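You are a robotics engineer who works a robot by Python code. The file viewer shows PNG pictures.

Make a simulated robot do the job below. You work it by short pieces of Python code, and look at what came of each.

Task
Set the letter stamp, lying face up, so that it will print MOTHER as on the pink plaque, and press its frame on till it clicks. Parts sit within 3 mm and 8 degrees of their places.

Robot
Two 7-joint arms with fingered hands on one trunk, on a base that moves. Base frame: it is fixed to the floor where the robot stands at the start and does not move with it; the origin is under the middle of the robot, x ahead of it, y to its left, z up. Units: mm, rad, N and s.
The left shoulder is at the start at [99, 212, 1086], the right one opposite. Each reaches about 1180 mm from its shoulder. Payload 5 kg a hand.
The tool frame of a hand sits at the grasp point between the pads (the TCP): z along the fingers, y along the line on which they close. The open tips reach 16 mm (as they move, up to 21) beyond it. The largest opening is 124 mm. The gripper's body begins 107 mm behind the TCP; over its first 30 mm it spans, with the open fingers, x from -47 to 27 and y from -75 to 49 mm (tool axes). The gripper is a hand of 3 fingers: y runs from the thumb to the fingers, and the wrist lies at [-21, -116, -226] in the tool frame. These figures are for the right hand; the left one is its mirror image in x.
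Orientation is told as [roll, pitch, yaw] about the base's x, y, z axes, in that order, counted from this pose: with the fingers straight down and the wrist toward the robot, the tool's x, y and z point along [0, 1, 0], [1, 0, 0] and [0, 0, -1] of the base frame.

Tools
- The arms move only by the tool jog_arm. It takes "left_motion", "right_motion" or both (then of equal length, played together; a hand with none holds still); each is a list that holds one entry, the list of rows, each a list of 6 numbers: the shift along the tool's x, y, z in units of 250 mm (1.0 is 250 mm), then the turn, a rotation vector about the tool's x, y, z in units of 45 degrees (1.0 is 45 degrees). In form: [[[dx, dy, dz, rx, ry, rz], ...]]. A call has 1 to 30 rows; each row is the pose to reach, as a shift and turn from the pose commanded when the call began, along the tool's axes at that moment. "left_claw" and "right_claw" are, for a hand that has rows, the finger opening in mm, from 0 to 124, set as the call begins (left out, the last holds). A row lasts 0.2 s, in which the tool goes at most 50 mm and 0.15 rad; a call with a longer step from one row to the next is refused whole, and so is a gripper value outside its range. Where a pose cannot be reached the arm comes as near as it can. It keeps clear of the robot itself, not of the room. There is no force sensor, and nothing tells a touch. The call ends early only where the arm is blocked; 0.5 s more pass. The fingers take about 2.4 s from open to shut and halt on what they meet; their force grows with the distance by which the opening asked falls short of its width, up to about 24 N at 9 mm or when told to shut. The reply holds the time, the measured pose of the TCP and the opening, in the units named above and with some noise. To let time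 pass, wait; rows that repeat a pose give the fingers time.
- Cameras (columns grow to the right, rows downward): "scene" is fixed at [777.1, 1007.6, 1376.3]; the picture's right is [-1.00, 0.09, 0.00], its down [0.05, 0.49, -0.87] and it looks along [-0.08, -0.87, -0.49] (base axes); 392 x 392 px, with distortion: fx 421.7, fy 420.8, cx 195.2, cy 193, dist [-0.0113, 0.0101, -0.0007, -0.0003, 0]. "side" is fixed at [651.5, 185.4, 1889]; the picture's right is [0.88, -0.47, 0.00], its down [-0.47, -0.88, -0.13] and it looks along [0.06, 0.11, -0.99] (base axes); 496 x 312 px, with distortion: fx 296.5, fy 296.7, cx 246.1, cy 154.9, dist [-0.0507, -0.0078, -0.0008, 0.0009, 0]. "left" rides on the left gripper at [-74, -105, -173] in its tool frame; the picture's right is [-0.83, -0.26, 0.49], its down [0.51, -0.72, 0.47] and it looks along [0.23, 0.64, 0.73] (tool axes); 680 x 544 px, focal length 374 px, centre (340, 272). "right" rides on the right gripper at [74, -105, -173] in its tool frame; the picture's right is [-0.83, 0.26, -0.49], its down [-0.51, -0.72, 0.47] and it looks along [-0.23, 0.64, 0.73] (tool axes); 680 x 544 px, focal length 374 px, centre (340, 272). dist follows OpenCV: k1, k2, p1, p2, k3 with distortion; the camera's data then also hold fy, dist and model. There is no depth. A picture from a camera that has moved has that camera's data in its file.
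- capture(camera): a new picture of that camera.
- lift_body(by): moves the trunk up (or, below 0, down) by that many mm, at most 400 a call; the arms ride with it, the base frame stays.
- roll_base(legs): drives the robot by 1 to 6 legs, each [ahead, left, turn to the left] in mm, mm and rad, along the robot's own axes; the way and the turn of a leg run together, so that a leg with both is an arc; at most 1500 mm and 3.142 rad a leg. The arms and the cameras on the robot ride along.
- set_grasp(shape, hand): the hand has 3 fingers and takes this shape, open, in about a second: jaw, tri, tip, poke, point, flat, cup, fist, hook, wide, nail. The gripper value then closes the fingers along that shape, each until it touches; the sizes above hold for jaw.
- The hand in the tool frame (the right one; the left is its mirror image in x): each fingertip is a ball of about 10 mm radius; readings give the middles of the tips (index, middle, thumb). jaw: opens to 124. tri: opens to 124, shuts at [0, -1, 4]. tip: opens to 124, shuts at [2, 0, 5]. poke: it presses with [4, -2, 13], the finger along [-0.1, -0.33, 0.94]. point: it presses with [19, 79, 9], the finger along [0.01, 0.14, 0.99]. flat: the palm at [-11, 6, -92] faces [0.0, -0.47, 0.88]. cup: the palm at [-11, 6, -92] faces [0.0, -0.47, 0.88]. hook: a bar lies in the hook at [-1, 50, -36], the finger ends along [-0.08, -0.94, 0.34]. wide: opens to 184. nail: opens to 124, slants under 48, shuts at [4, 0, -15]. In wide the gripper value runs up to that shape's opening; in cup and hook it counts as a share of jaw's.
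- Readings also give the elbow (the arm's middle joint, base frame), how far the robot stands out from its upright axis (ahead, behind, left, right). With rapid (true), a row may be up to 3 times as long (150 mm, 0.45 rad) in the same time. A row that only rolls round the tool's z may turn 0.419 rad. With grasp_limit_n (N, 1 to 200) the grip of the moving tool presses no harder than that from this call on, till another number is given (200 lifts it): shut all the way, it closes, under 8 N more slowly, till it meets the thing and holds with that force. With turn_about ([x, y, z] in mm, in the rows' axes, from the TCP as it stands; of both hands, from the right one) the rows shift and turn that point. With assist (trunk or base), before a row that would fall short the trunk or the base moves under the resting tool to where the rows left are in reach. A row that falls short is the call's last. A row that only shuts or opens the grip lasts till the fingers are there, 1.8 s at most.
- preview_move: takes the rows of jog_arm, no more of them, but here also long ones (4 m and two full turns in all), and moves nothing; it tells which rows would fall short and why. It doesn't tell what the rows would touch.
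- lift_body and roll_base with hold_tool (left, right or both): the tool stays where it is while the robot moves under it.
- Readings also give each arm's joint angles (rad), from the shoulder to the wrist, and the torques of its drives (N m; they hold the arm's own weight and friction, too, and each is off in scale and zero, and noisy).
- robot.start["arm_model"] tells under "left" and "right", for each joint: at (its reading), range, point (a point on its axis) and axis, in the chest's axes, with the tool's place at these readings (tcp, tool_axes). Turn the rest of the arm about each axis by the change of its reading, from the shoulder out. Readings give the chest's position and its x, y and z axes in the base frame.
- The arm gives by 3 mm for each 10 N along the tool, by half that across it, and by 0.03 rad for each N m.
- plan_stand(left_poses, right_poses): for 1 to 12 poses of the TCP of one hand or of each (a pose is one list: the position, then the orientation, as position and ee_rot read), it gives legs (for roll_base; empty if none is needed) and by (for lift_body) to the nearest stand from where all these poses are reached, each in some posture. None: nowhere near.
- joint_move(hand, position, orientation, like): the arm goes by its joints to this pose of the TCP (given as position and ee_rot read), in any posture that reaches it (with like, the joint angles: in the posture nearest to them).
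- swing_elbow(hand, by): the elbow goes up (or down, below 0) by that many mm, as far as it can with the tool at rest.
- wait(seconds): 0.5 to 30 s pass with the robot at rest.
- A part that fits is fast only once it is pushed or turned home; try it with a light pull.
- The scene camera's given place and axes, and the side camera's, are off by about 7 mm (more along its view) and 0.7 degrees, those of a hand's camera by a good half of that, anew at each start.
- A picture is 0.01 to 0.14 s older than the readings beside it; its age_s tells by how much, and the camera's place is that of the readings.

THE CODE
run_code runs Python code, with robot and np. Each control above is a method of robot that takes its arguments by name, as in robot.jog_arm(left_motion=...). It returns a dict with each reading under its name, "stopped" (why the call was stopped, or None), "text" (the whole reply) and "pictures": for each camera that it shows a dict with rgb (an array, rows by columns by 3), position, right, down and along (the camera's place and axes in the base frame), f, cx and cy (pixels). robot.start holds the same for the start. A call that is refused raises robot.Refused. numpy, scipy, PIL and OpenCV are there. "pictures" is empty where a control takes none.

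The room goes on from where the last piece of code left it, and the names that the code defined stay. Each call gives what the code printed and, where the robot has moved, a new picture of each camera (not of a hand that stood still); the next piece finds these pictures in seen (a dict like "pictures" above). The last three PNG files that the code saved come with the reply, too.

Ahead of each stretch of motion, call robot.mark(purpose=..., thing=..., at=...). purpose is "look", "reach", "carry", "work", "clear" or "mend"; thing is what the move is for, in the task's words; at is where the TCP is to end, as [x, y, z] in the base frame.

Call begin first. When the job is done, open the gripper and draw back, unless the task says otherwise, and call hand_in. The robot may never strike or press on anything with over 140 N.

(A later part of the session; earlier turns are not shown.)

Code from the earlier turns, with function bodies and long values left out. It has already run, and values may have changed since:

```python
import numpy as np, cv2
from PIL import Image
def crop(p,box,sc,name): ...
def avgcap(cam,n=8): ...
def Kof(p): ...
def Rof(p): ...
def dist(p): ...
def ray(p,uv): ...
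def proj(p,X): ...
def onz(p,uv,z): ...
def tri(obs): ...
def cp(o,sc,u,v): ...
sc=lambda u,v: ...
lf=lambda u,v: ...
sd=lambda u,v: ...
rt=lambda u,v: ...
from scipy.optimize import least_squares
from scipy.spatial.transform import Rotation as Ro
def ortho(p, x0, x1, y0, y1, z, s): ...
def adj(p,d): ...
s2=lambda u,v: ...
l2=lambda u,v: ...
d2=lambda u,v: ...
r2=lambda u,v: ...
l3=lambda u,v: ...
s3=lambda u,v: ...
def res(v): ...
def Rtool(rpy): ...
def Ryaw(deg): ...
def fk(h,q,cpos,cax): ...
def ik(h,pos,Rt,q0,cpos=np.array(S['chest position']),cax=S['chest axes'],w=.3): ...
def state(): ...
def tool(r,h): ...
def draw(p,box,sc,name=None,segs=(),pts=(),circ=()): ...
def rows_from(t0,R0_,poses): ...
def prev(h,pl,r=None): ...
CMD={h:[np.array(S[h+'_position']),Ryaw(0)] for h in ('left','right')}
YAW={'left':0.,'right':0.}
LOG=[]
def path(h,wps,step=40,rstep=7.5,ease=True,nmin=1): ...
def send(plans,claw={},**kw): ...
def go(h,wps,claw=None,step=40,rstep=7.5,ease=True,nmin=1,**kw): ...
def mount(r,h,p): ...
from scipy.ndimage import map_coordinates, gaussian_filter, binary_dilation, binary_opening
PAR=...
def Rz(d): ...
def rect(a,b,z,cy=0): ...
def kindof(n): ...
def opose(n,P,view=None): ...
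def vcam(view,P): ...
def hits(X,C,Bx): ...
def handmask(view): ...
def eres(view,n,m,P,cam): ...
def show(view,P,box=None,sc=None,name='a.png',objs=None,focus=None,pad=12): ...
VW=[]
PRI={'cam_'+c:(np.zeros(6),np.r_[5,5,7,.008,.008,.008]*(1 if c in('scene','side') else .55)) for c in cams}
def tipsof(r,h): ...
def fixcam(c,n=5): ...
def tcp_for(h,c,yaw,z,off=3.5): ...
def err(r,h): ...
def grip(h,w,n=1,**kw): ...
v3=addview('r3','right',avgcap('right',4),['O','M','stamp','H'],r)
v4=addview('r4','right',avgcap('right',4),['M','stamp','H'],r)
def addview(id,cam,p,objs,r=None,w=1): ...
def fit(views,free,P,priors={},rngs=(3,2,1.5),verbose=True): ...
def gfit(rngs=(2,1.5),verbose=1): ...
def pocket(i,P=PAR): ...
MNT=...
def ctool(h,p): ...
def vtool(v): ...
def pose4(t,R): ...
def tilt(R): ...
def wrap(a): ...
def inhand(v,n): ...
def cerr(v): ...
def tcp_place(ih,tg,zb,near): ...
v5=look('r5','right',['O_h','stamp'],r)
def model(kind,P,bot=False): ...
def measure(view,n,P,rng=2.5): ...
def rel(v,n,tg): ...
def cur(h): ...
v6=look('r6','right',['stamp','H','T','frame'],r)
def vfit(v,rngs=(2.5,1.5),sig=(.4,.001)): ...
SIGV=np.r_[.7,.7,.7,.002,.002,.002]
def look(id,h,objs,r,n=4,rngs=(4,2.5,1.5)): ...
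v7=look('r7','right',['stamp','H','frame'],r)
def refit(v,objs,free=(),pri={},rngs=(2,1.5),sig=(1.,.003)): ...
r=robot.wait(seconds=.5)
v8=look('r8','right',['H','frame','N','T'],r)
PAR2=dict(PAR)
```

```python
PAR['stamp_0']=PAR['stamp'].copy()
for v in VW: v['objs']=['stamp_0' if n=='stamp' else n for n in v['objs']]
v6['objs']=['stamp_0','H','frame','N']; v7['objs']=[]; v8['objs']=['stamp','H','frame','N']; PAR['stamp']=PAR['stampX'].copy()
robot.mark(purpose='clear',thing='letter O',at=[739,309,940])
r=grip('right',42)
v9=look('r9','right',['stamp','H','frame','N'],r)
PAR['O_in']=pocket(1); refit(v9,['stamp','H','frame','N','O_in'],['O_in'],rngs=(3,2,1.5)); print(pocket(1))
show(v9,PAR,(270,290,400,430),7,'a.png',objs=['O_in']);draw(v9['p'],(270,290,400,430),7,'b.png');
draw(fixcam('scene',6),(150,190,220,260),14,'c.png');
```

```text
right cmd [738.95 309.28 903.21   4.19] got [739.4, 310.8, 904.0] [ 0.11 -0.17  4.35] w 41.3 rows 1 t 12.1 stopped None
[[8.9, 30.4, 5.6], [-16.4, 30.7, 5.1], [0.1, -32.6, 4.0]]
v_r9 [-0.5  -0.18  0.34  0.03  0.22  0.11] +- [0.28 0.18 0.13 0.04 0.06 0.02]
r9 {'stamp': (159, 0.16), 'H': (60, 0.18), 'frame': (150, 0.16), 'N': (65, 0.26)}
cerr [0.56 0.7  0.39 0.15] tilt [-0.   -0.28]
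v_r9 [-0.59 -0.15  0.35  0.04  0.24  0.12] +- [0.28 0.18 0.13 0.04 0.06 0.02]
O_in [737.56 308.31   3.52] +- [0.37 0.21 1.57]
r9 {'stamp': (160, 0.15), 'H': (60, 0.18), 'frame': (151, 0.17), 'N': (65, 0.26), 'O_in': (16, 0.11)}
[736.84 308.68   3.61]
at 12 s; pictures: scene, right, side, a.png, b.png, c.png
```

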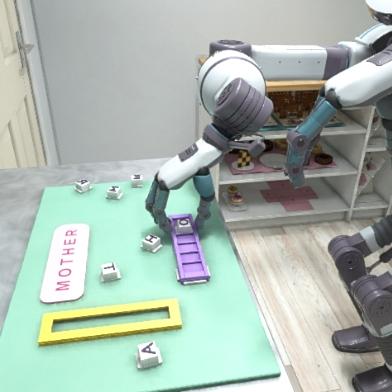

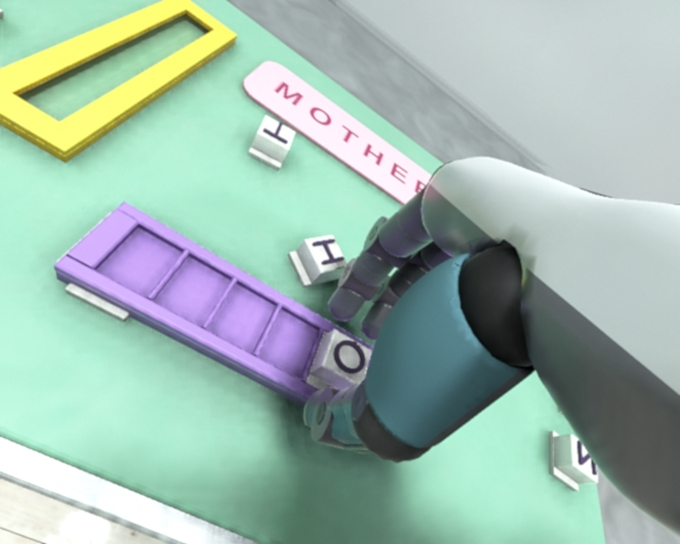

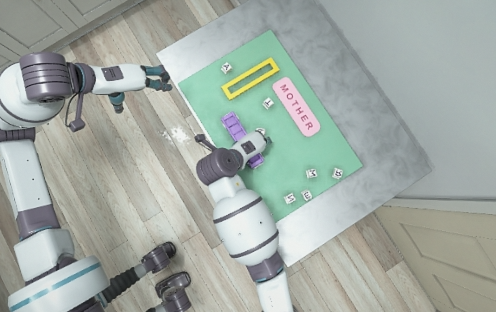

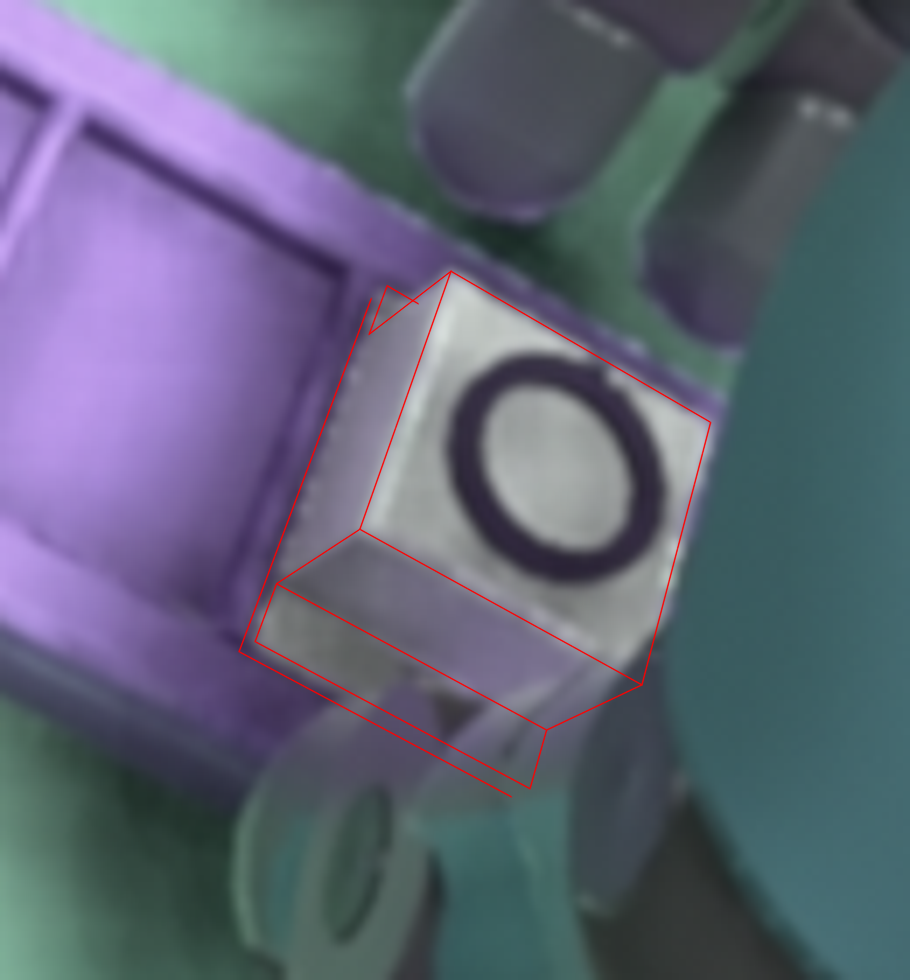

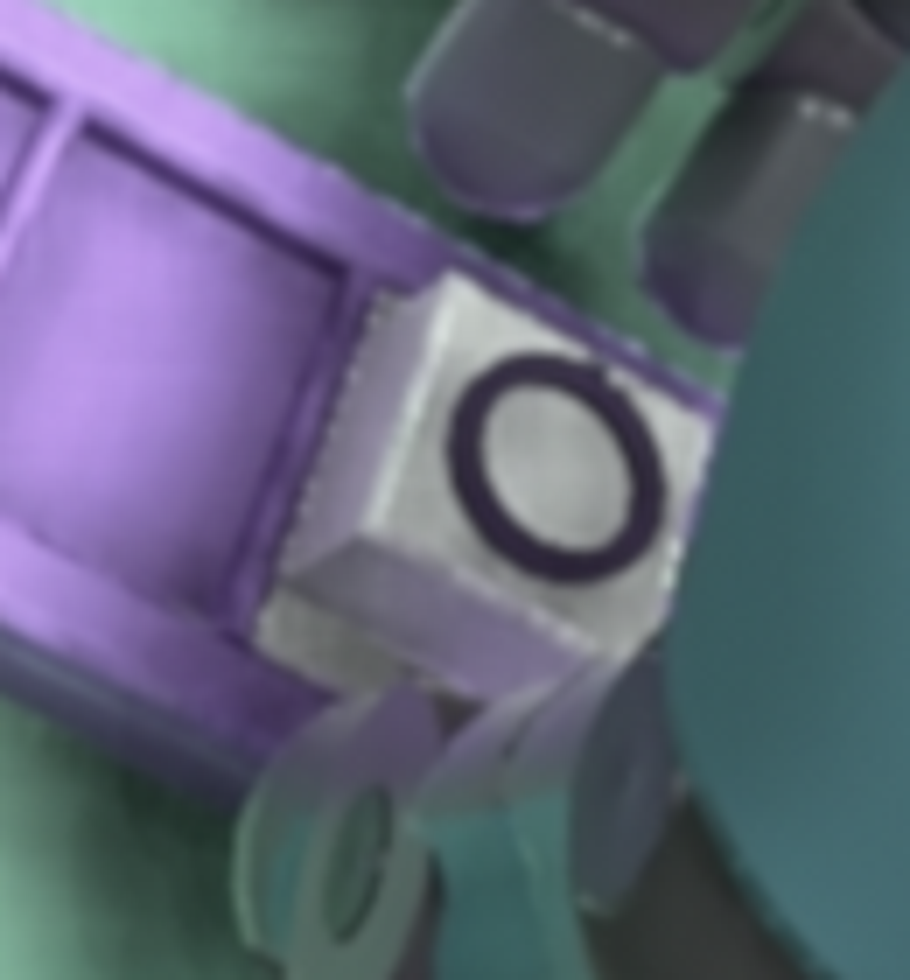

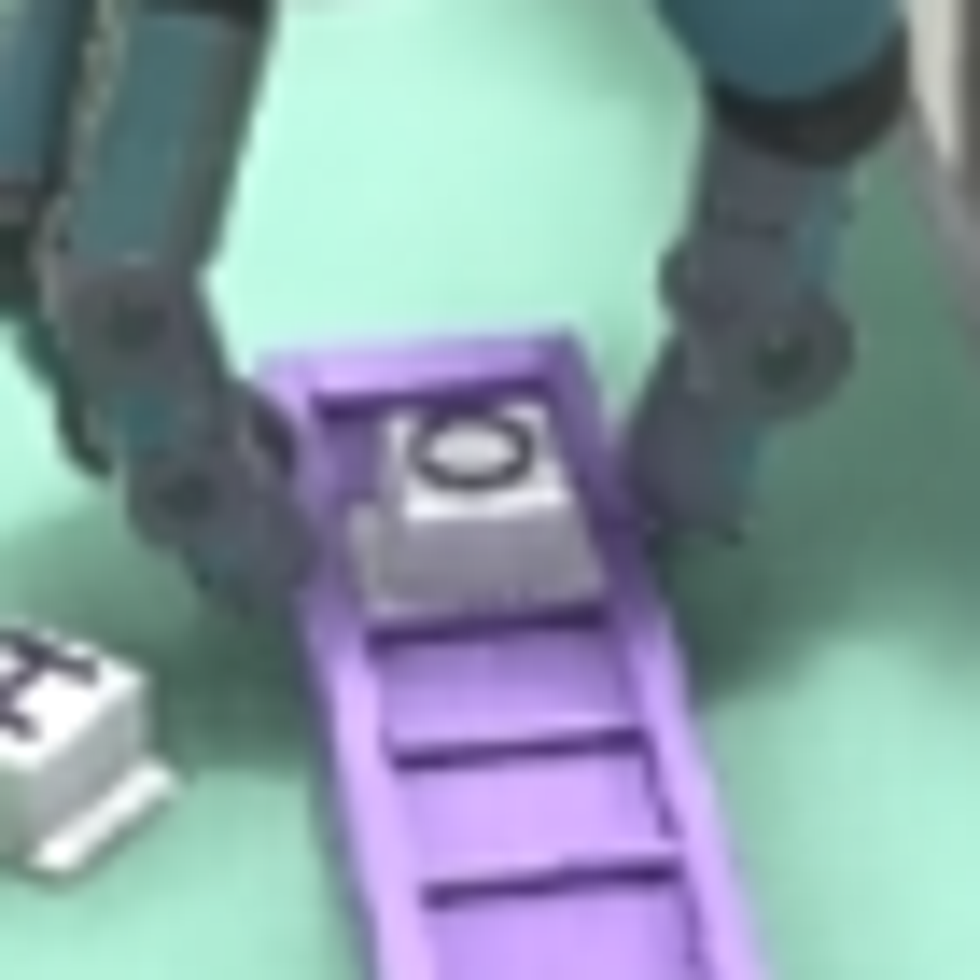

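```python
IH0={'right':np.array([-3.0,-3.0]),'left':np.array([-1.,3.])}
def tcp_grasp(h,n,yaw,z): return np.r_[np.r_[PAR[n][:2],z]-Rz(yaw)@np.r_[IH0[h],0],yaw]
def seq(h,*segs):
    # segs: (waypoints, step, ease)
    keep=(list(CMD[h]),YAW[h]); out=[]
    for wps,step,ease in segs:
        Q=path(h,wps,step,ease=ease); out.append(Q); CMD[h]=[Q[-1][:3],None]; YAW[h]=Q[-1][3]
    CMD[h],YAW[h]=keep; return np.vstack(out)
g=tcp_grasp('right','M',PAR['M'][2],894.3); print(g)
robot.mark(purpose='reach',thing='letter M',at=[round(x) for x in g[:3]])
c=cur('right')
Q=seq('right',([c+[0,0,25,0],c+[20,-22,48,-2],g+[-15,18,52,2],g+[0,0,28,0]],40,True),([g+[0,0,4,0]],12,False),([g],4,False))
r=send({'right':Q},{'right':46})
v10=look('r10','right',['M','R','H','stamp'],r)
print(inhand(v10,'M'))
show(v10,PAR,(270,280,400,430),6,'a.png',objs=['M']); show(v10,PAR,(0,0,480,480),2,'b.png');
```

```text
[890.36 140.82 894.3  -15.62]
right cmd [890.36 140.82 894.3  -15.62] got [890.1, 141.3, 893.4] [  0.06   0.11 -15.87] w 43.7 rows 13 t 15.0 stopped None
v_r10 [-0.78  0.68 -0.29 -0.05 -0.07  0.01] +- [0.47 0.5  0.86 0.12 0.12 0.14]
r10 {'M': (40, 0.24)}
cerr [-0.38 -1.15 -1.11 -0.16] tilt [-0.01  0.23]
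[ -2.86  -1.79 -18.49   0.01  -0.23   0.16]
at 15 s; pictures: scene, right, side, a.png, b.png
```

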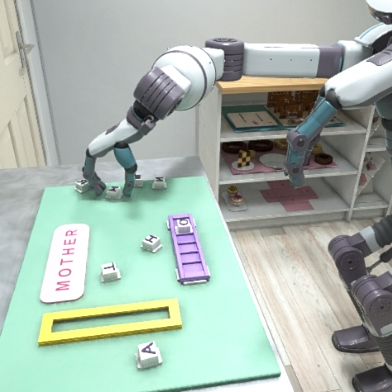

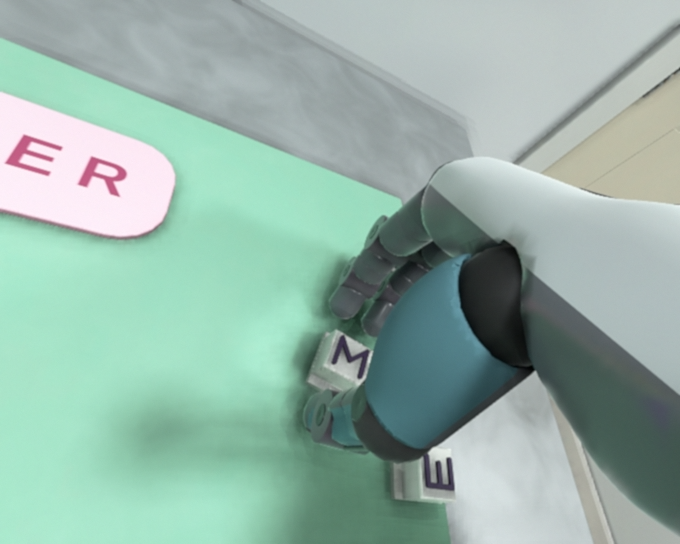

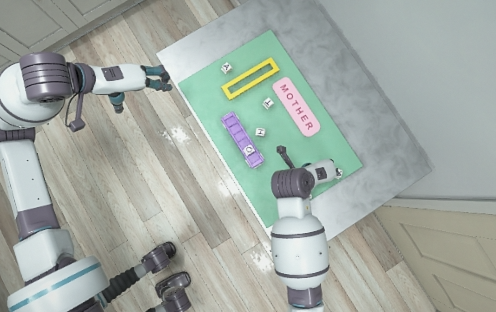

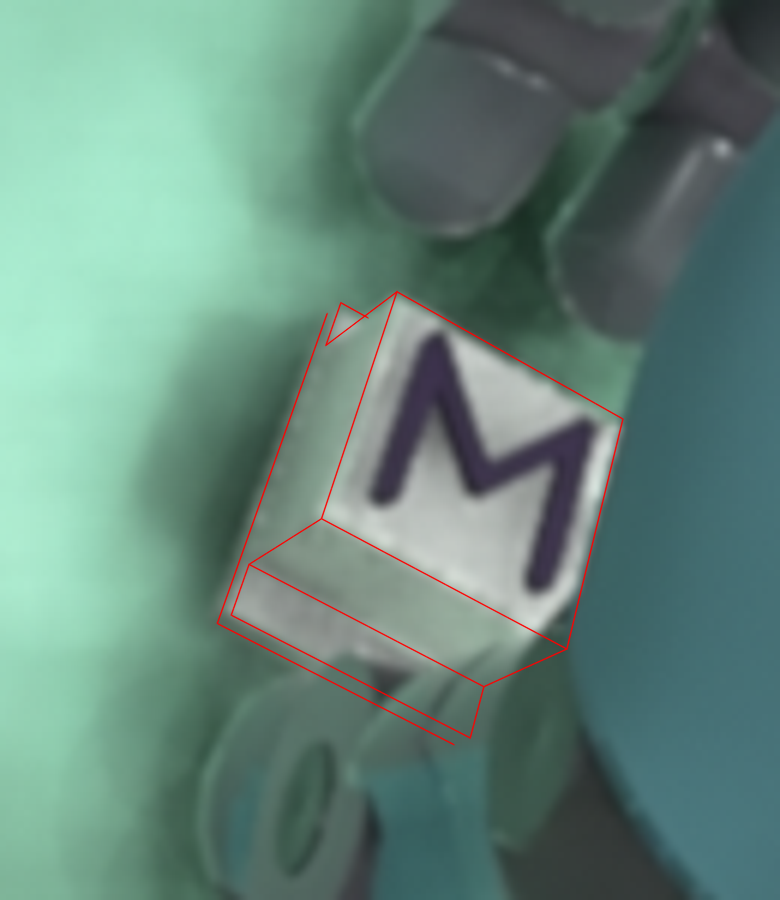

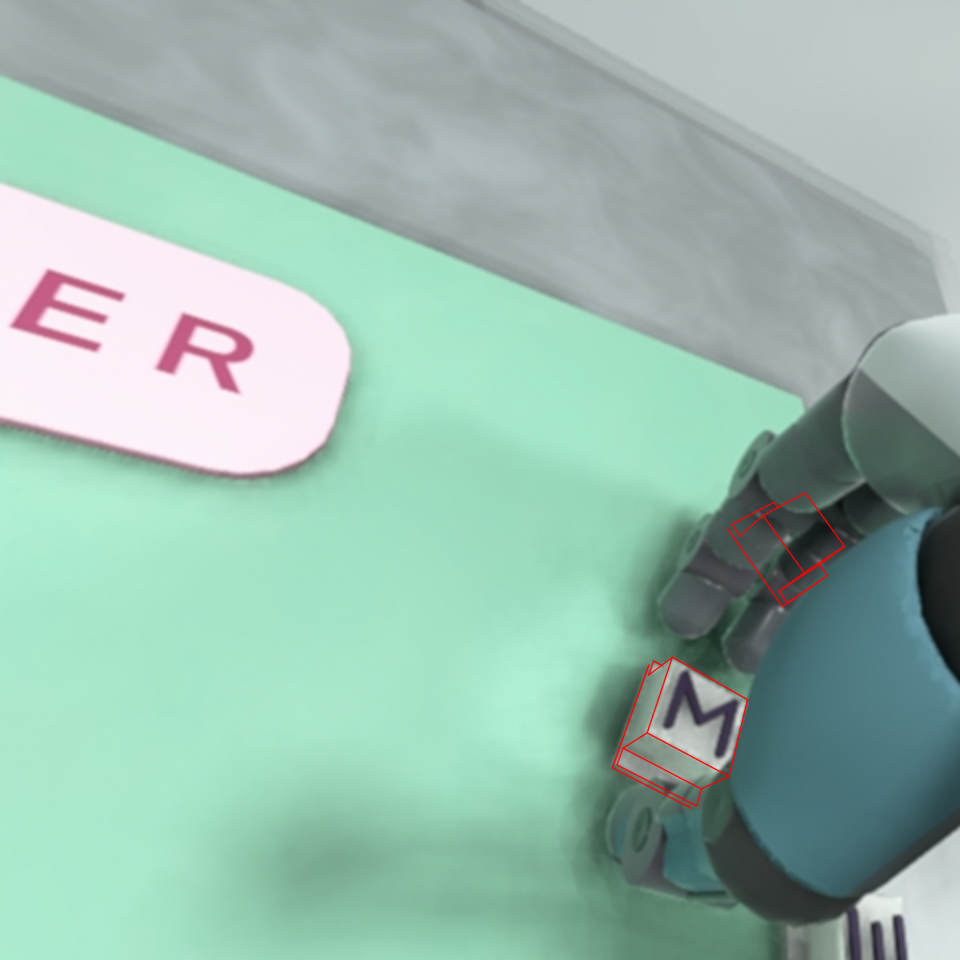

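```python
def fuse(h,p,r):
    t,R=tool(r,h); m,Rm=MNT[h]; q=dict(p)
    t2,R2=ctool(h,p); Rr=Ro.from_rotvec(.5*Ro.from_matrix(R@R2.T).as_rotvec()).as_matrix()@R2; tt=(t+t2)/2
    q['position']=tt+Rr@m; q['right'],q['down'],q['along']=Rm@Rr.T; return q
def look(id,h,objs,r,n=4,rngs=(4,2.5,1.5)):
    v=addview(id,h,fuse(h,avgcap(h,n),r),objs,r); PRI['v_'+id]=(np.zeros(6),SIGV)
    if objs: vfit(v,rngs,(.7,.002))
    v['tool']=vtool(v); print('cerr',cerr(v),'tilt',tilt(v['tool'][1])); return v
def handfit(v,n,ih,sig=(1.5,1.5,.01,.01,.01,1.5),rngs=(3,2,1.5)):
    PAR[n]=np.array(ih,float); ob=v['objs']; v['objs']=[n]
    fit([v],[n],PAR,{n:(np.array(ih,float),np.array(sig))},rngs); v['objs']=ob; return PAR[n]
r=grip('right',0,grasp_limit_n=10)
v11=look('r11','right',['E'],r)
ih=inhand(v11,'M'); print(ih)
handfit(v11,'M_h',ih)
show(v11,PAR,(280,310,400,430),8,'a.png',objs=['M_h']);
```

```text
right cmd [890.36 140.82 894.3  -15.62] got [890.2, 141.3, 893.6] [  0.06   0.11 -15.87] w 18.8 rows 1 t 16.6 stopped None
[[9.3, 20.1, 4.9], [-15.6, 18.9, 5.2], [0.1, -19.5, 4.2]]
v_r11 [ 0.06  0.16 -0.37 -0.04  0.02 -0.01] +- [0.41 0.47 0.61 0.1  0.1  0.11]
r11 {'E': (47, 0.46)}
cerr [-0.22 -0.79 -0.25 -0.24] tilt [-0.02  0.16]
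[ -2.94  -2.19 -19.34   0.02  -0.16   0.24]
M_h [ -2.94  -2.52 -19.34   0.02  -0.16   0.41] +- [1.5  0.21 0.01 0.01 0.01 1.34]
r11 {'M_h': (8, 0.07)}
at 17 s; pictures: scene, right, side, a.png
```

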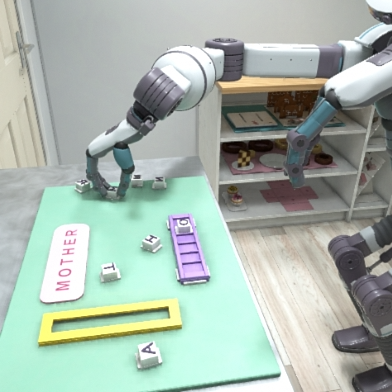

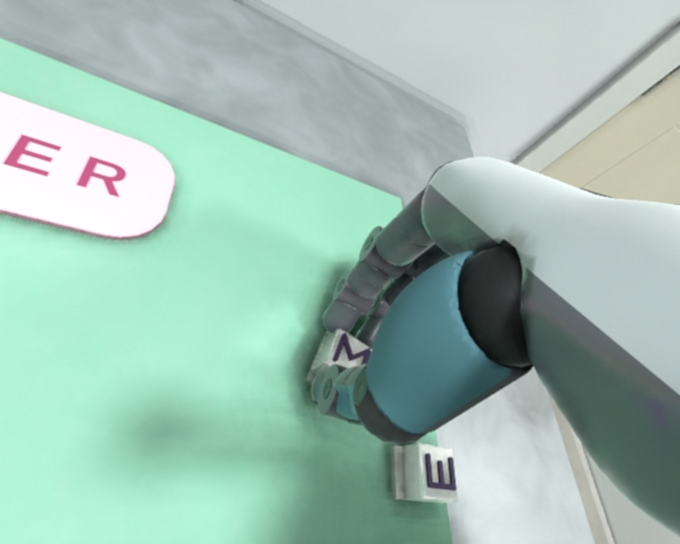

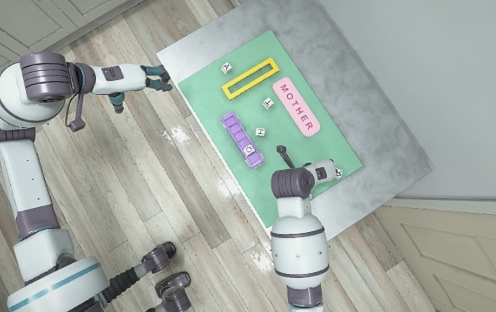

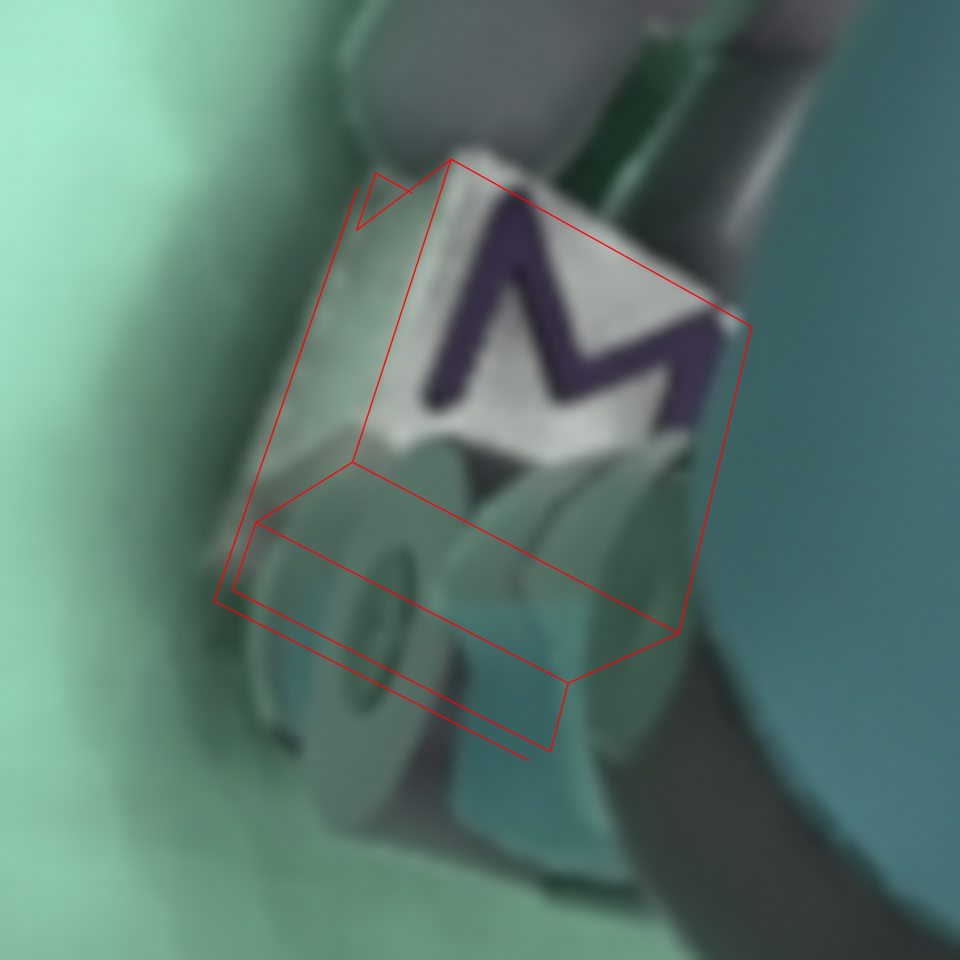

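```python
from scipy.ndimage import distance_transform_edt, label
GZ=1.0
def glyphmask(v,t,R,s=8):
    cam=vcam(v,PAR); a,b,h=PAR['blk'][:3]
    u=proj(cam,np.array([[x*(a/2-.5),y*(b/2-.5),h+GZ] for x,y in((1,1),(1,-1),(-1,-1),(-1,1))])@R.T+t)
    x0,y0=(u.min(0)-8).astype(int); x1,y1=(u.max(0)+9).astype(int)
    im=cv2.resize(v['p']['rgb'][y0:y1,x0:x1].astype(np.float32),None,fx=s,fy=s,interpolation=cv2.INTER_CUBIC)
    poly=np.zeros(im.shape[:2],np.uint8); cv2.fillPoly(poly,[np.round((u-[x0,y0]+.5)*s-.5).astype(np.int32)],1)
    G=im[...,1]; hi=np.percentile(G[poly>0],75); lo=np.percentile(G[poly>0],4)
    bright=cv2.GaussianBlur(cv2.dilate(G,np.ones((5*s,5*s),np.uint8)),(0,0),s)
    m=G<(lo+np.minimum(bright,hi*1.15))/2
    core=(G<lo+.2*(hi-lo))&(im[...,2]>G*1.3)&(im[...,0]>G*1.08)&(cv2.dilate(poly,np.ones((3*s,3*s),np.uint8))>0)
    core=binary_opening(core,np.ones((s//2+1,s//2+1)))
    near=distance_transform_edt(~core)<1.6*s
    sdf=(distance_transform_edt(~m)-distance_transform_edt(m))/s
    return sdf,near,bright>lo+.7*(hi-lo),np.array([x0,y0]),s,poly
GLY={}
def learn_glyph(v,n,key):
    t,R=opose(n,PAR,v); sdf,near,ok,o,s,poly=glyphmask(v,t,R); cam=vcam(v,PAR)
    cs,_=cv2.findContours((sdf<0).astype(np.uint8),cv2.RETR_LIST,cv2.CHAIN_APPROX_NONE); P=np.vstack([c[::5,0] for c in cs])
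    inner=cv2.erode(poly,np.ones((s,s),np.uint8))
    P=P[near[P[:,1],P[:,0]]&(inner[P[:,1],P[:,0]]>0)]
    d=ray(cam,(P+.5)/s-.5+o)@R; c=R.T@(cam['position']-t); GLY[key]=c+d*((PAR['blk'][2]+GZ-c[2])/d[:,2])[:,None]
def track(v,n,key,free=(0,1,5),show_=True,name='a.png'):
    cam=vcam(v,PAR); x0=PAR[n].copy(); free=[f for f in free] if len(x0)==6 else [0,1,2]
    for it in range(4):
        t,R=opose(n,PAR,v); sdf,near,ok,o,s,poly=glyphmask(v,t,R)
        def uv(x):
            P=dict(PAR); P[n]=x0.copy(); P[n][free]=x; t,R=opose(n,P,v); return (proj(cam,GLY[key]@R.T+t)-o+.5)*s-.5
        u=uv(PAR[n][free]); ui=np.clip(np.round(u).astype(int),0,np.array(sdf.shape[::-1])-1); k=near[ui[:,1],ui[:,0]]&ok[ui[:,1],ui[:,0]] if it else np.ones(len(u),bool)
        f=lambda x:np.r_[map_coordinates(sdf,uv(x)[k].T[::-1],order=1,mode='nearest'),(x-x0[free])*.1]
        q=least_squares(f,PAR[n][free],loss='cauchy',f_scale=[1.5,.6,.3,.3][it],diff_step=None,x_scale=1.); PAR[n][free]=q.x
    print(n,PAR[n],'pts',k.sum(),'of',len(k),'med',np.median(np.abs(q.fun)).round(2))
    if show_:
        t,R=opose(n,PAR,v); u=proj(cam,t+R@[0,0,9])[0].astype(int); box=(u[0]-50,u[1]-50,u[0]+50,u[1]+50)
        im=show(v,PAR,box,8,None,objs=[n])
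        for w in (proj(cam,GLY[key]@R.T+t)-box[:2]+.5)*8-.5: cv2.circle(im,tuple(np.round(w).astype(int)),1,(255,255,0),-1)
        Image.fromarray(im).save(name)
    return PAR[n]
learn_glyph(v10,'M','M'); learn_glyph(v3,'O','O')
PAR['M_h']=ih+[1.5,0,0,0,0,0]; track(v11,'M_h','M')
track(v8,'O_h','O',name='b.png'); print(inhand(v4,'O2'))
track(v9,'O_in','O',name='c.png');
```

```text
M_h [ -0.85  -2.54 -19.34   0.02  -0.16  -2.21] pts 142 of 213 med 0.16
O_h [ -3.69  -0.6  -18.92   0.14   0.12  -0.21] pts 173 of 240 med 0.15
[ -3.1   -1.05 -18.92   0.14   0.12  -0.51]
O_in [737.39 308.25   3.95] pts 234 of 240 med 0.2
at 17 s; pictures: a.png, b.png, c.png
```

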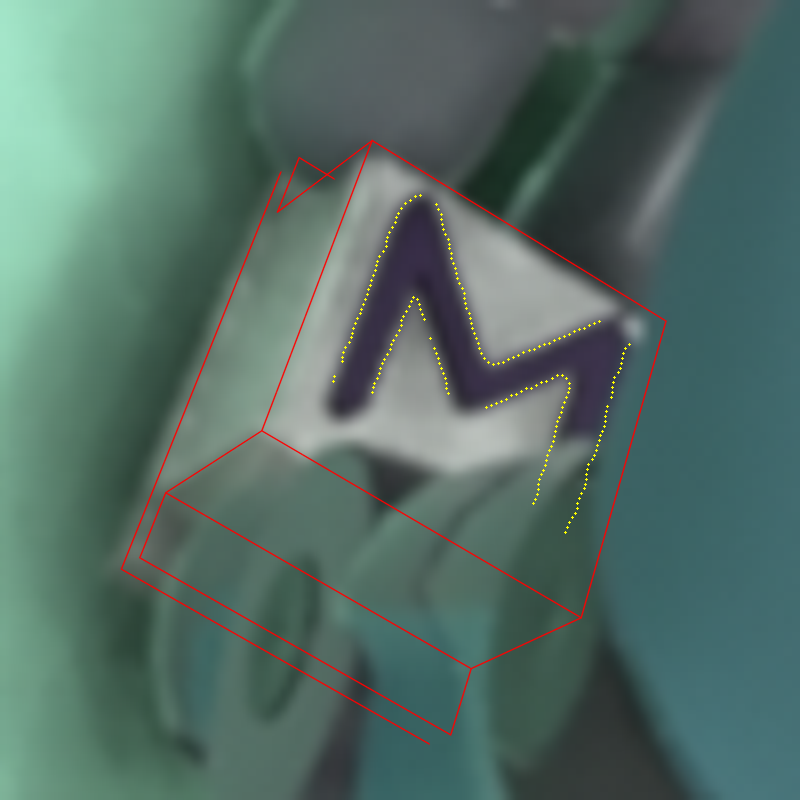

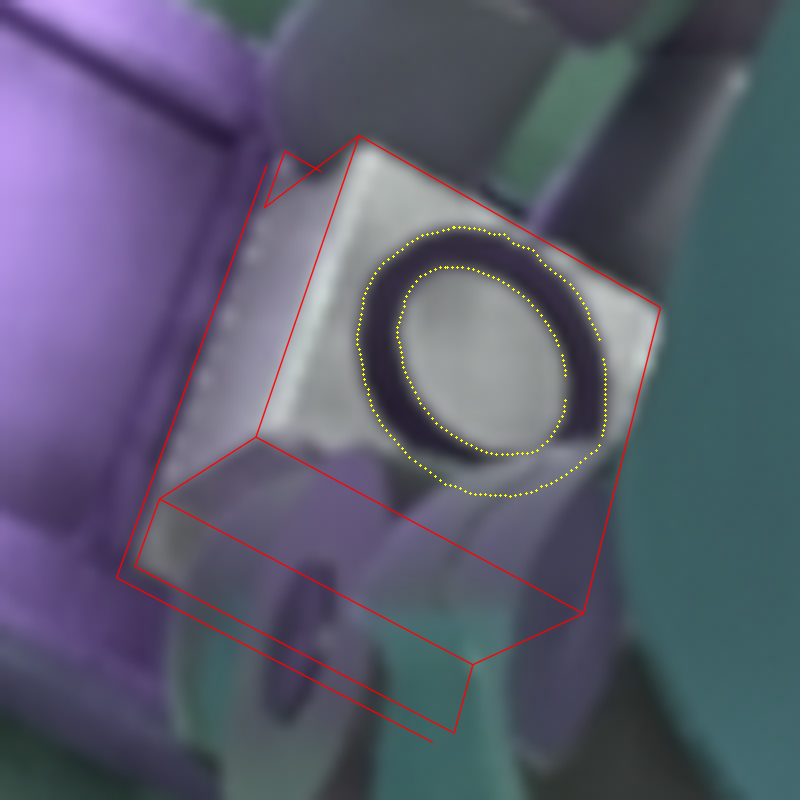

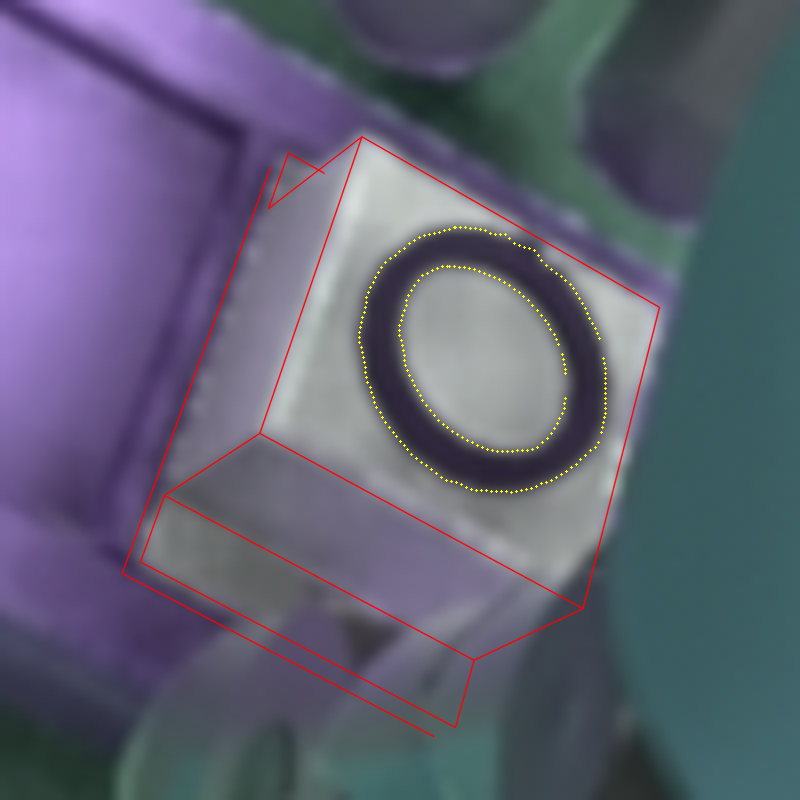

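```python
def carry(h,key,i,near,mid=[],lift=38,zh=5,flip=0):
    ih=PAR[key+'_h']; zrim=PAR['zm'][0]+PAR['stp'][2]
    g=tcp_place(ih,pocket(i)+[0,0,flip],zrim+zh,near); print('goal',g)
    robot.mark(purpose='carry',thing='letter '+key,at=[round(g[0]),round(g[1]),round(g[2]-zh-3)])
    c=cur(h); d=g-c; u=d/np.linalg.norm(d[:2]); u[2]=0
    zt=g[2]+26
    w=[c+[0,0,16,0],np.r_[(c+u*22)[:2],max(zt,c[2]+lift),(c+u*22)[3]]]+mid+[np.r_[(g-u*18)[:2],zt,(g-u*18)[3]],g+[0,0,15,0]]
    Q=seq(h,(w,40,True),([g+[0,0,2,0]],7,False),([g],4,False))
    return send({h:Q})
PAR['M_h'][0]-=.3
r=carry('right','M',0,4)
v12=look('r12','right',['stamp','H','T','frame','O_in'],r); print(v12['p']['age_s'])
track(v12,'M_h','M'); print('rel',rel(v12,'M_h',pocket(0)))
show(v12,PAR,(0,0,440,480),2,'b.png');draw(v12['p'],(285,305,385,405),8,'c.png');
```

```text
goal [739.61 281.39 911.06   5.82]
right cmd [739.61 281.39 911.06   5.82] got [739.7, 282.1, 910.3] [-0.06 -0.23  5.73] w 18.9 rows 11 t 19.2 stopped None
v_r12 [ 0.61 -0.48 -0.27  0.08  0.05  0.05] +- [0.28 0.2  0.25 0.05 0.07 0.04]
r12 {'stamp': (183, 0.11), 'H': (79, 0.25), 'T': (73, 0.3), 'frame': (94, 0.34), 'O_in': (68, 0.29)}
cerr [ 0.6  -0.31  0.39 -0.1 ] tilt [-0.09 -0.28]
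0.125
M_h [ -1.08  -2.68 -19.34   0.02  -0.16  -3.34] pts 127 of 213 med 0.18
rel [ 0.74 -0.5   5.39 -0.05 -0.45 -1.23]
at 19 s; pictures: scene, right, side, a.png, b.png, c.png
```

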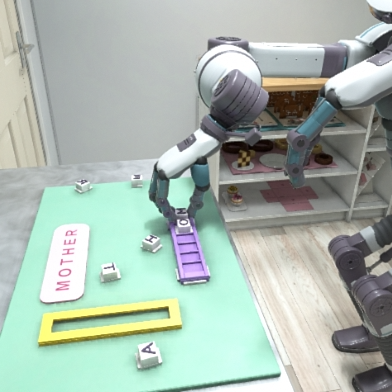

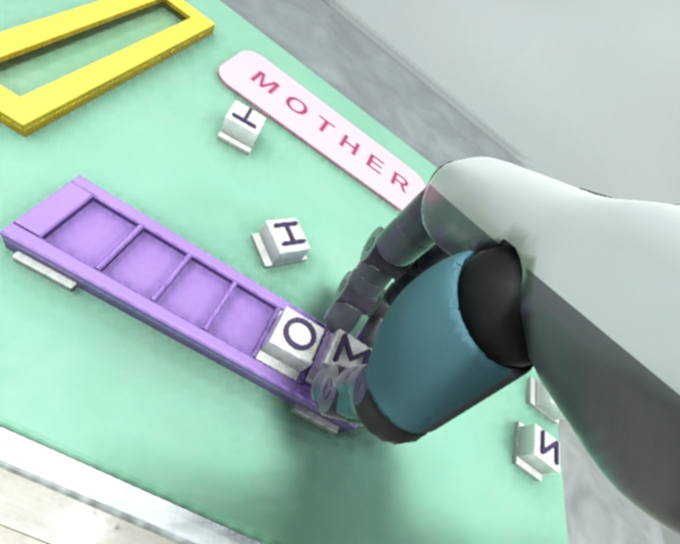

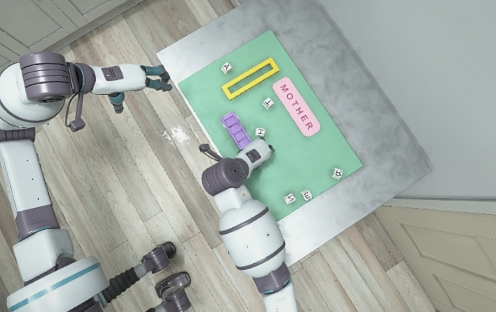

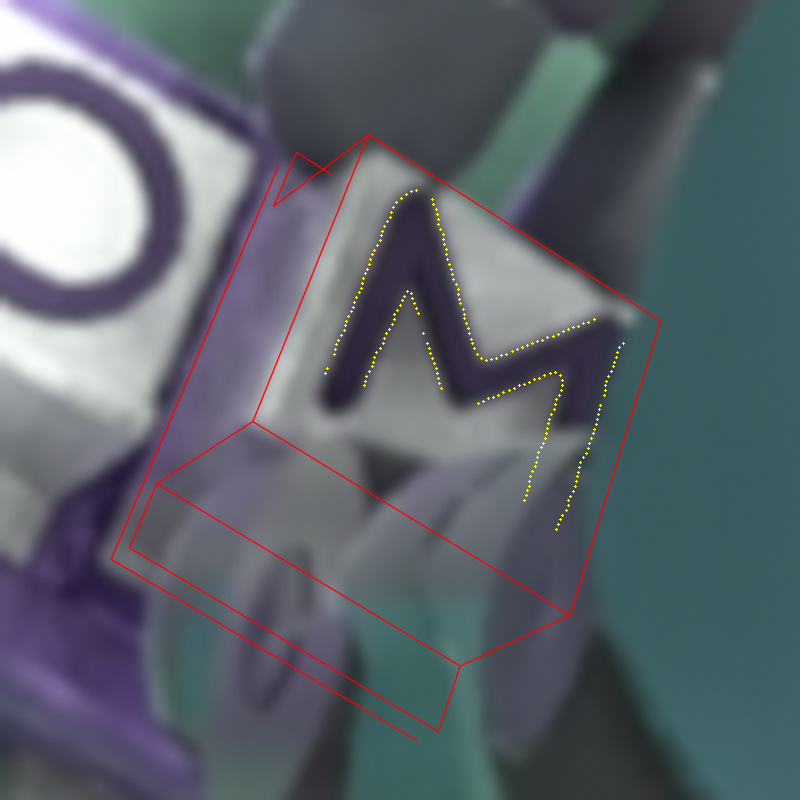

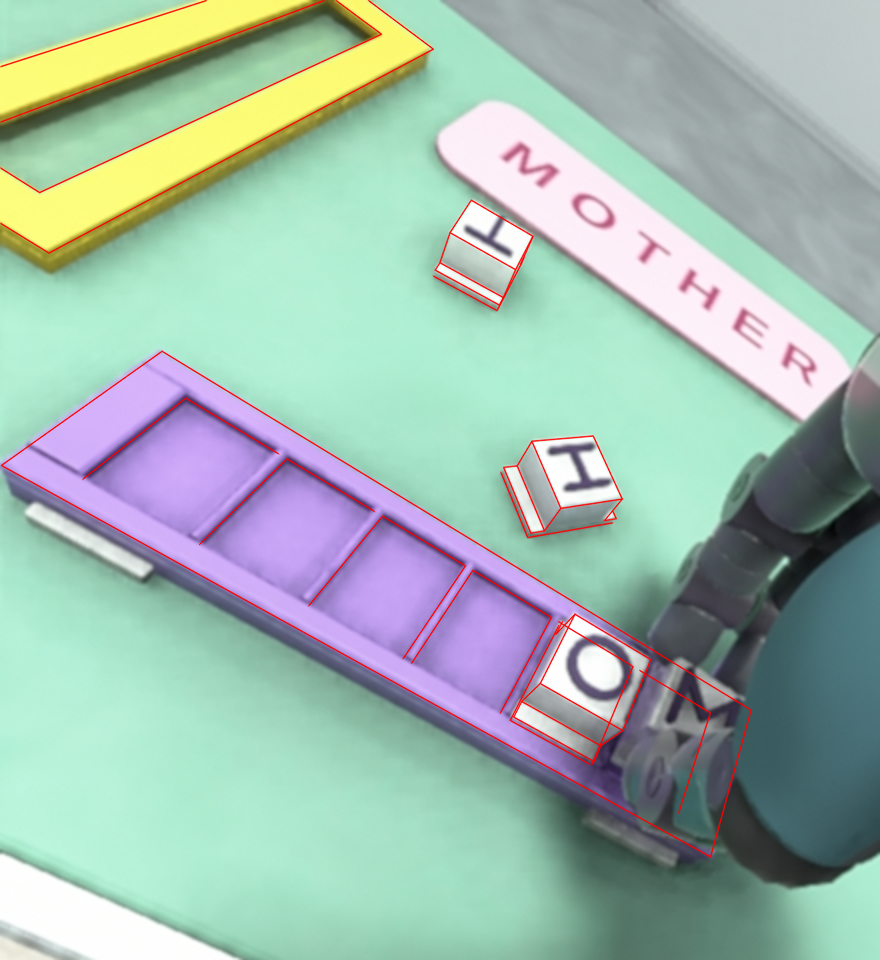

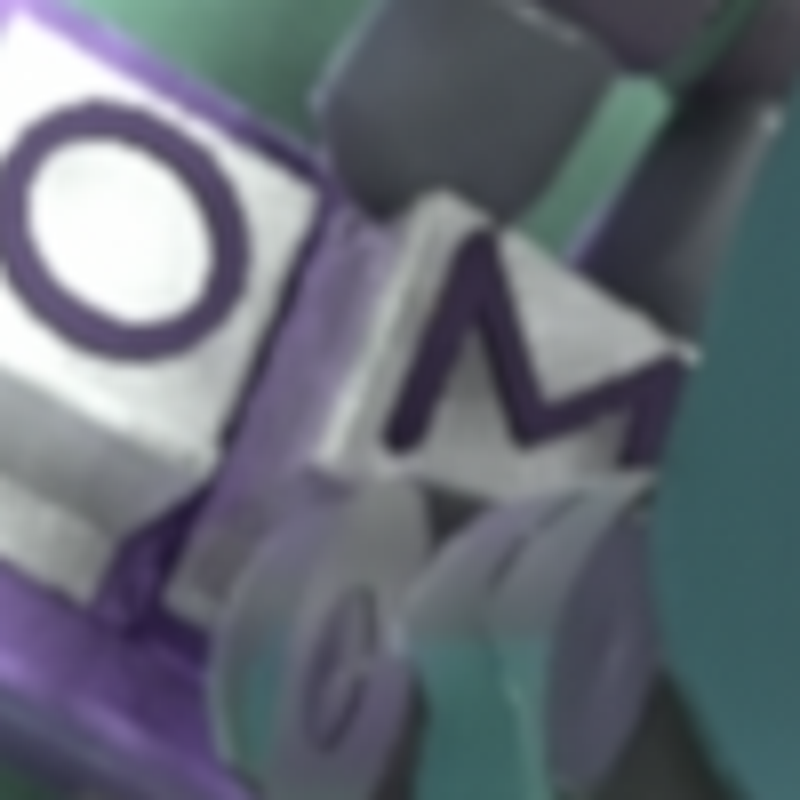

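```python
def lower(h,d,dz):
    c=cur(h); d=np.array([d[0],d[1],0,d[2]])
    return send({h:np.array([c+d+[0,0,-dz*f,0] for f in (.2,.55,.85,1.)])})
PAR['M_h'][0]-=.5
r=lower('right',(-.4,.4,.8),7.6)
v13=look('r13','right',['stamp','H','T','frame'],r); print(v13['p']['age_s'])
def stampfit(v,others):
    PAR['stampX']=PAR['stamp'].copy(); refit(v,['stampX']+others,['stampX']); P=dict(PAR); P['stamp']=PAR['stampX']; return P
P2=stampfit(v13,['H','T','frame','N']); print(cerr(v13))
track(v13,'M_h','M'); print('rel',rel(v13,'M_h',pocket(0,P2)),r['right_fingertips'],r['right_joint torques'],LOG[-2]['right_joint torques'])
draw(v13['p'],(285,305,385,405),8,'c.png');
```

```text
right cmd [739.21 281.79 903.46   6.62] got [739.9, 281.6, 904.1] [ 0.06 -0.23  6.53] w 18.9 rows 4 t 20.2 stopped None
v_r13 [-0.02 -0.41  0.1   0.08  0.03 -0.05] +- [0.28 0.2  0.25 0.05 0.07 0.04]
r13 {'stamp': (171, 0.13), 'H': (82, 0.22), 'T': (73, 0.34), 'frame': (90, 0.23)}
cerr [ 0.78 -0.66  0.94 -0.11] tilt [-0.06 -0.23]
0.112
v_r13 [-0.18 -0.33 -0.16  0.1   0.09 -0.09] +- [0.34 0.28 0.15 0.05 0.07 0.02]
stampX [733.89 353.5    3.61] +- [0.14 0.15 0.11]
r13 {'stampX': (171, 0.11), 'H': (81, 0.22), 'T': (73, 0.33), 'frame': (96, 0.28), 'N': (77, 0.27)}
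[ 0.63 -0.72  1.17 -0.1 ]
M_h [ -1.09  -2.7  -19.34   0.02  -0.16  -3.17] pts 131 of 213 med 0.16
rel [ 0.51 -0.46 -1.43 -0.09 -0.44 -0.27] [[8.5, 19.9, 5.3], [-15.7, 18.6, 4.9], [0.1, -19.5, 4.2]] [43.21, -0.05, 19.25, -0.84, -1.43, 0.15, 0.11] [43.01, 0.06, 18.98, -0.93, -1.6, 0.2, 0.24]
at 20 s; pictures: scene, right, side, a.png, c.png
```

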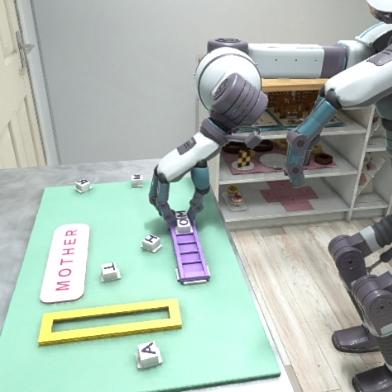

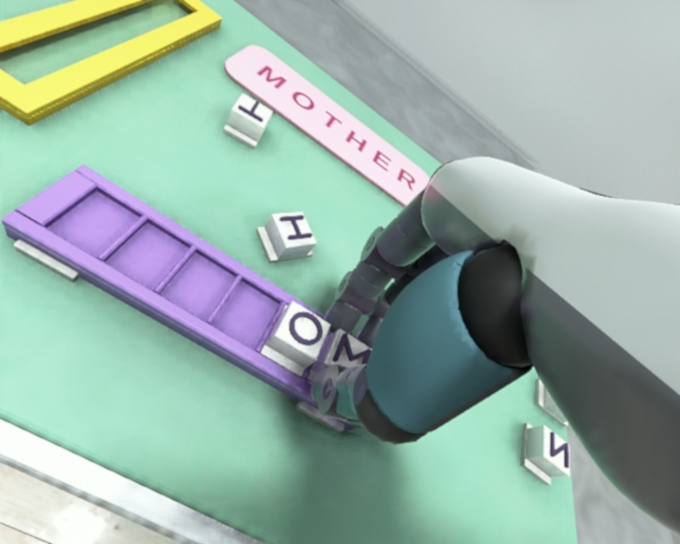

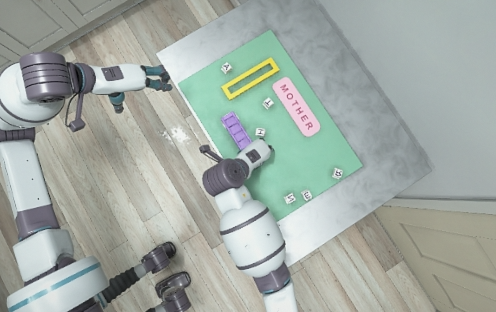

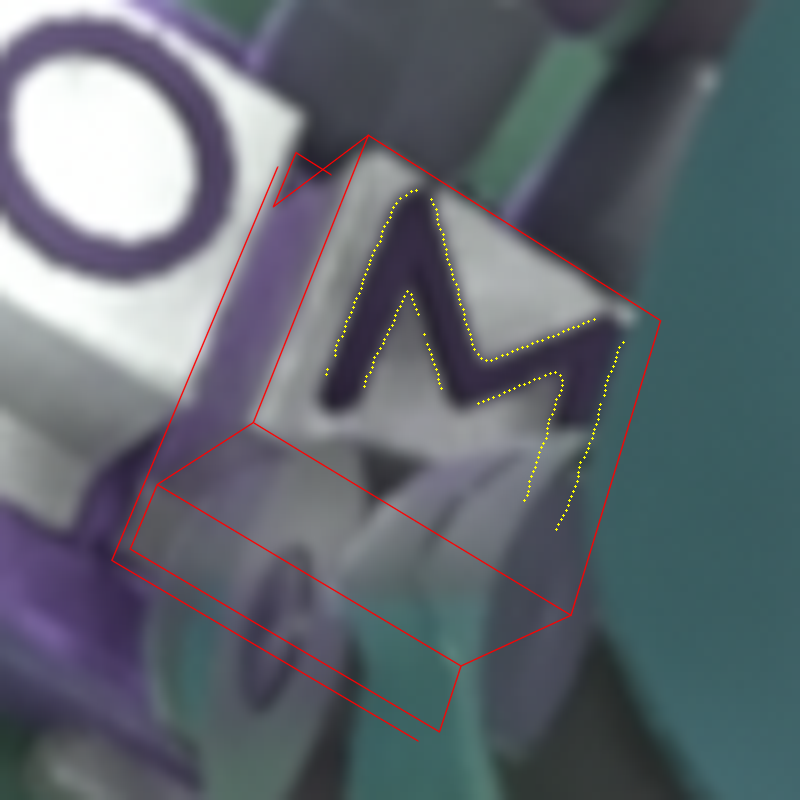

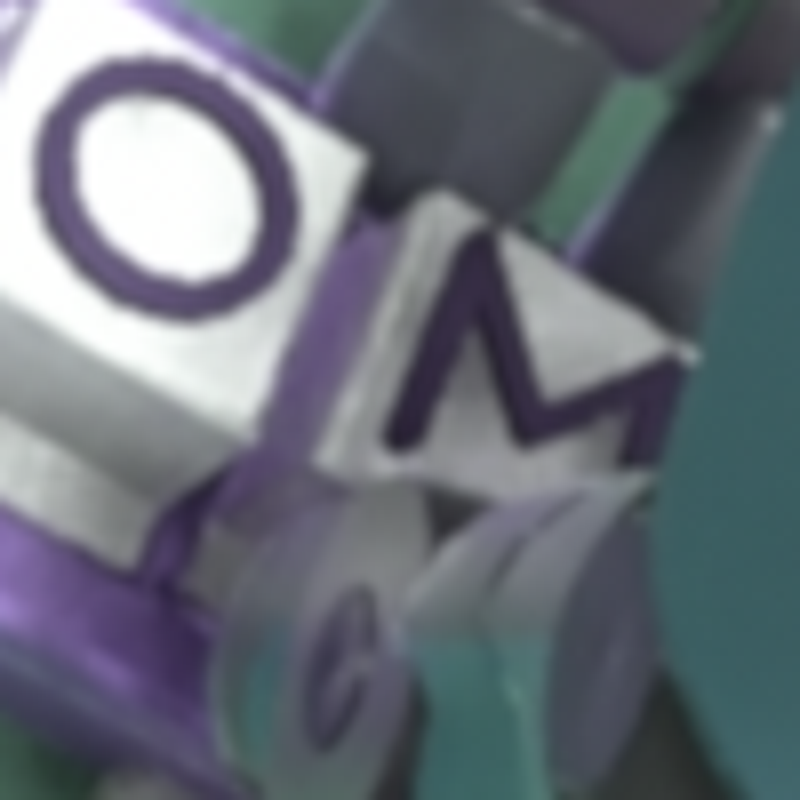

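```python
robot.mark(purpose='clear',thing='letter M',at=[739,282,930])
r=grip('right',40)
v14=look('r14','right',['stamp','H','frame','N'],r)
PAR['M_in']=pocket(0); track(v14,'M_in','M',name='c.png'); print(pocket(0))
g=tcp_grasp('right','R',PAR['R'][2]+90,894.0); g[:2]+=(Rz(g[3])@[-1,0,0])[:2]; print(g)
robot.mark(purpose='reach',thing='letter R',at=[round(x) for x in g[:3]])
c=cur('right')
Q=seq('right',([c+[0,0,25,0],c+[22,-18,48,-4],g+[-18,15,52,4],g+[0,0,28,0]],40,True),([g+[0,0,4,0]],12,False),([g],4,False))
r=send({'right':Q},{'right':48})
v15=look('r15','right',['R','E'],r)
print(inhand(v15,'R'))
show(v15,PAR,(280,300,400,420),7,'a.png',objs=['R']);
```

```text
right cmd [739.21 281.79 903.46   6.62] got [740.0, 281.6, 903.9] [ 0.06 -0.23  6.53] w 39.2 rows 1 t 21.6 stopped None
[[8.4, 30.5, 4.6], [-15.6, 29.6, 5.2], [-0.5, -31.3, 3.7]]
v_r14 [-0.3  -0.28  0.18  0.04  0.06 -0.07] +- [0.29 0.19 0.13 0.04 0.06 0.02]
r14 {'stamp': (177, 0.12), 'H': (80, 0.24), 'frame': (88, 0.41), 'N': (76, 0.26)}
cerr [ 0.69 -0.72  0.52 -0.13] tilt [-0.11 -0.21]
M_in [740.17 277.24   4.64] pts 187 of 213 med 0.21
[738.73 278.74   3.61]
[967.43  97.55 894.   -47.82]
right cmd [967.43  97.55 894.   -47.82] got [967.0, 99.2, 895.1] [ -0.11   0.   -47.67] w 46.1 rows 15 t 24.9 stopped None
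v_r15 [-0.34  0.12 -0.05 -0.01 -0.03  0.01] +- [0.45 0.44 0.69 0.1  0.1  0.11]
r15 {'R': (12, 0.58)}
cerr [-0.41  1.21  1.03  0.16] tilt [-0.1   0.02]
[ -0.83  -3.47 -20.32   0.02   0.1  -90.16]
at 25 s; pictures: scene, right, side, c.png, a.png
```

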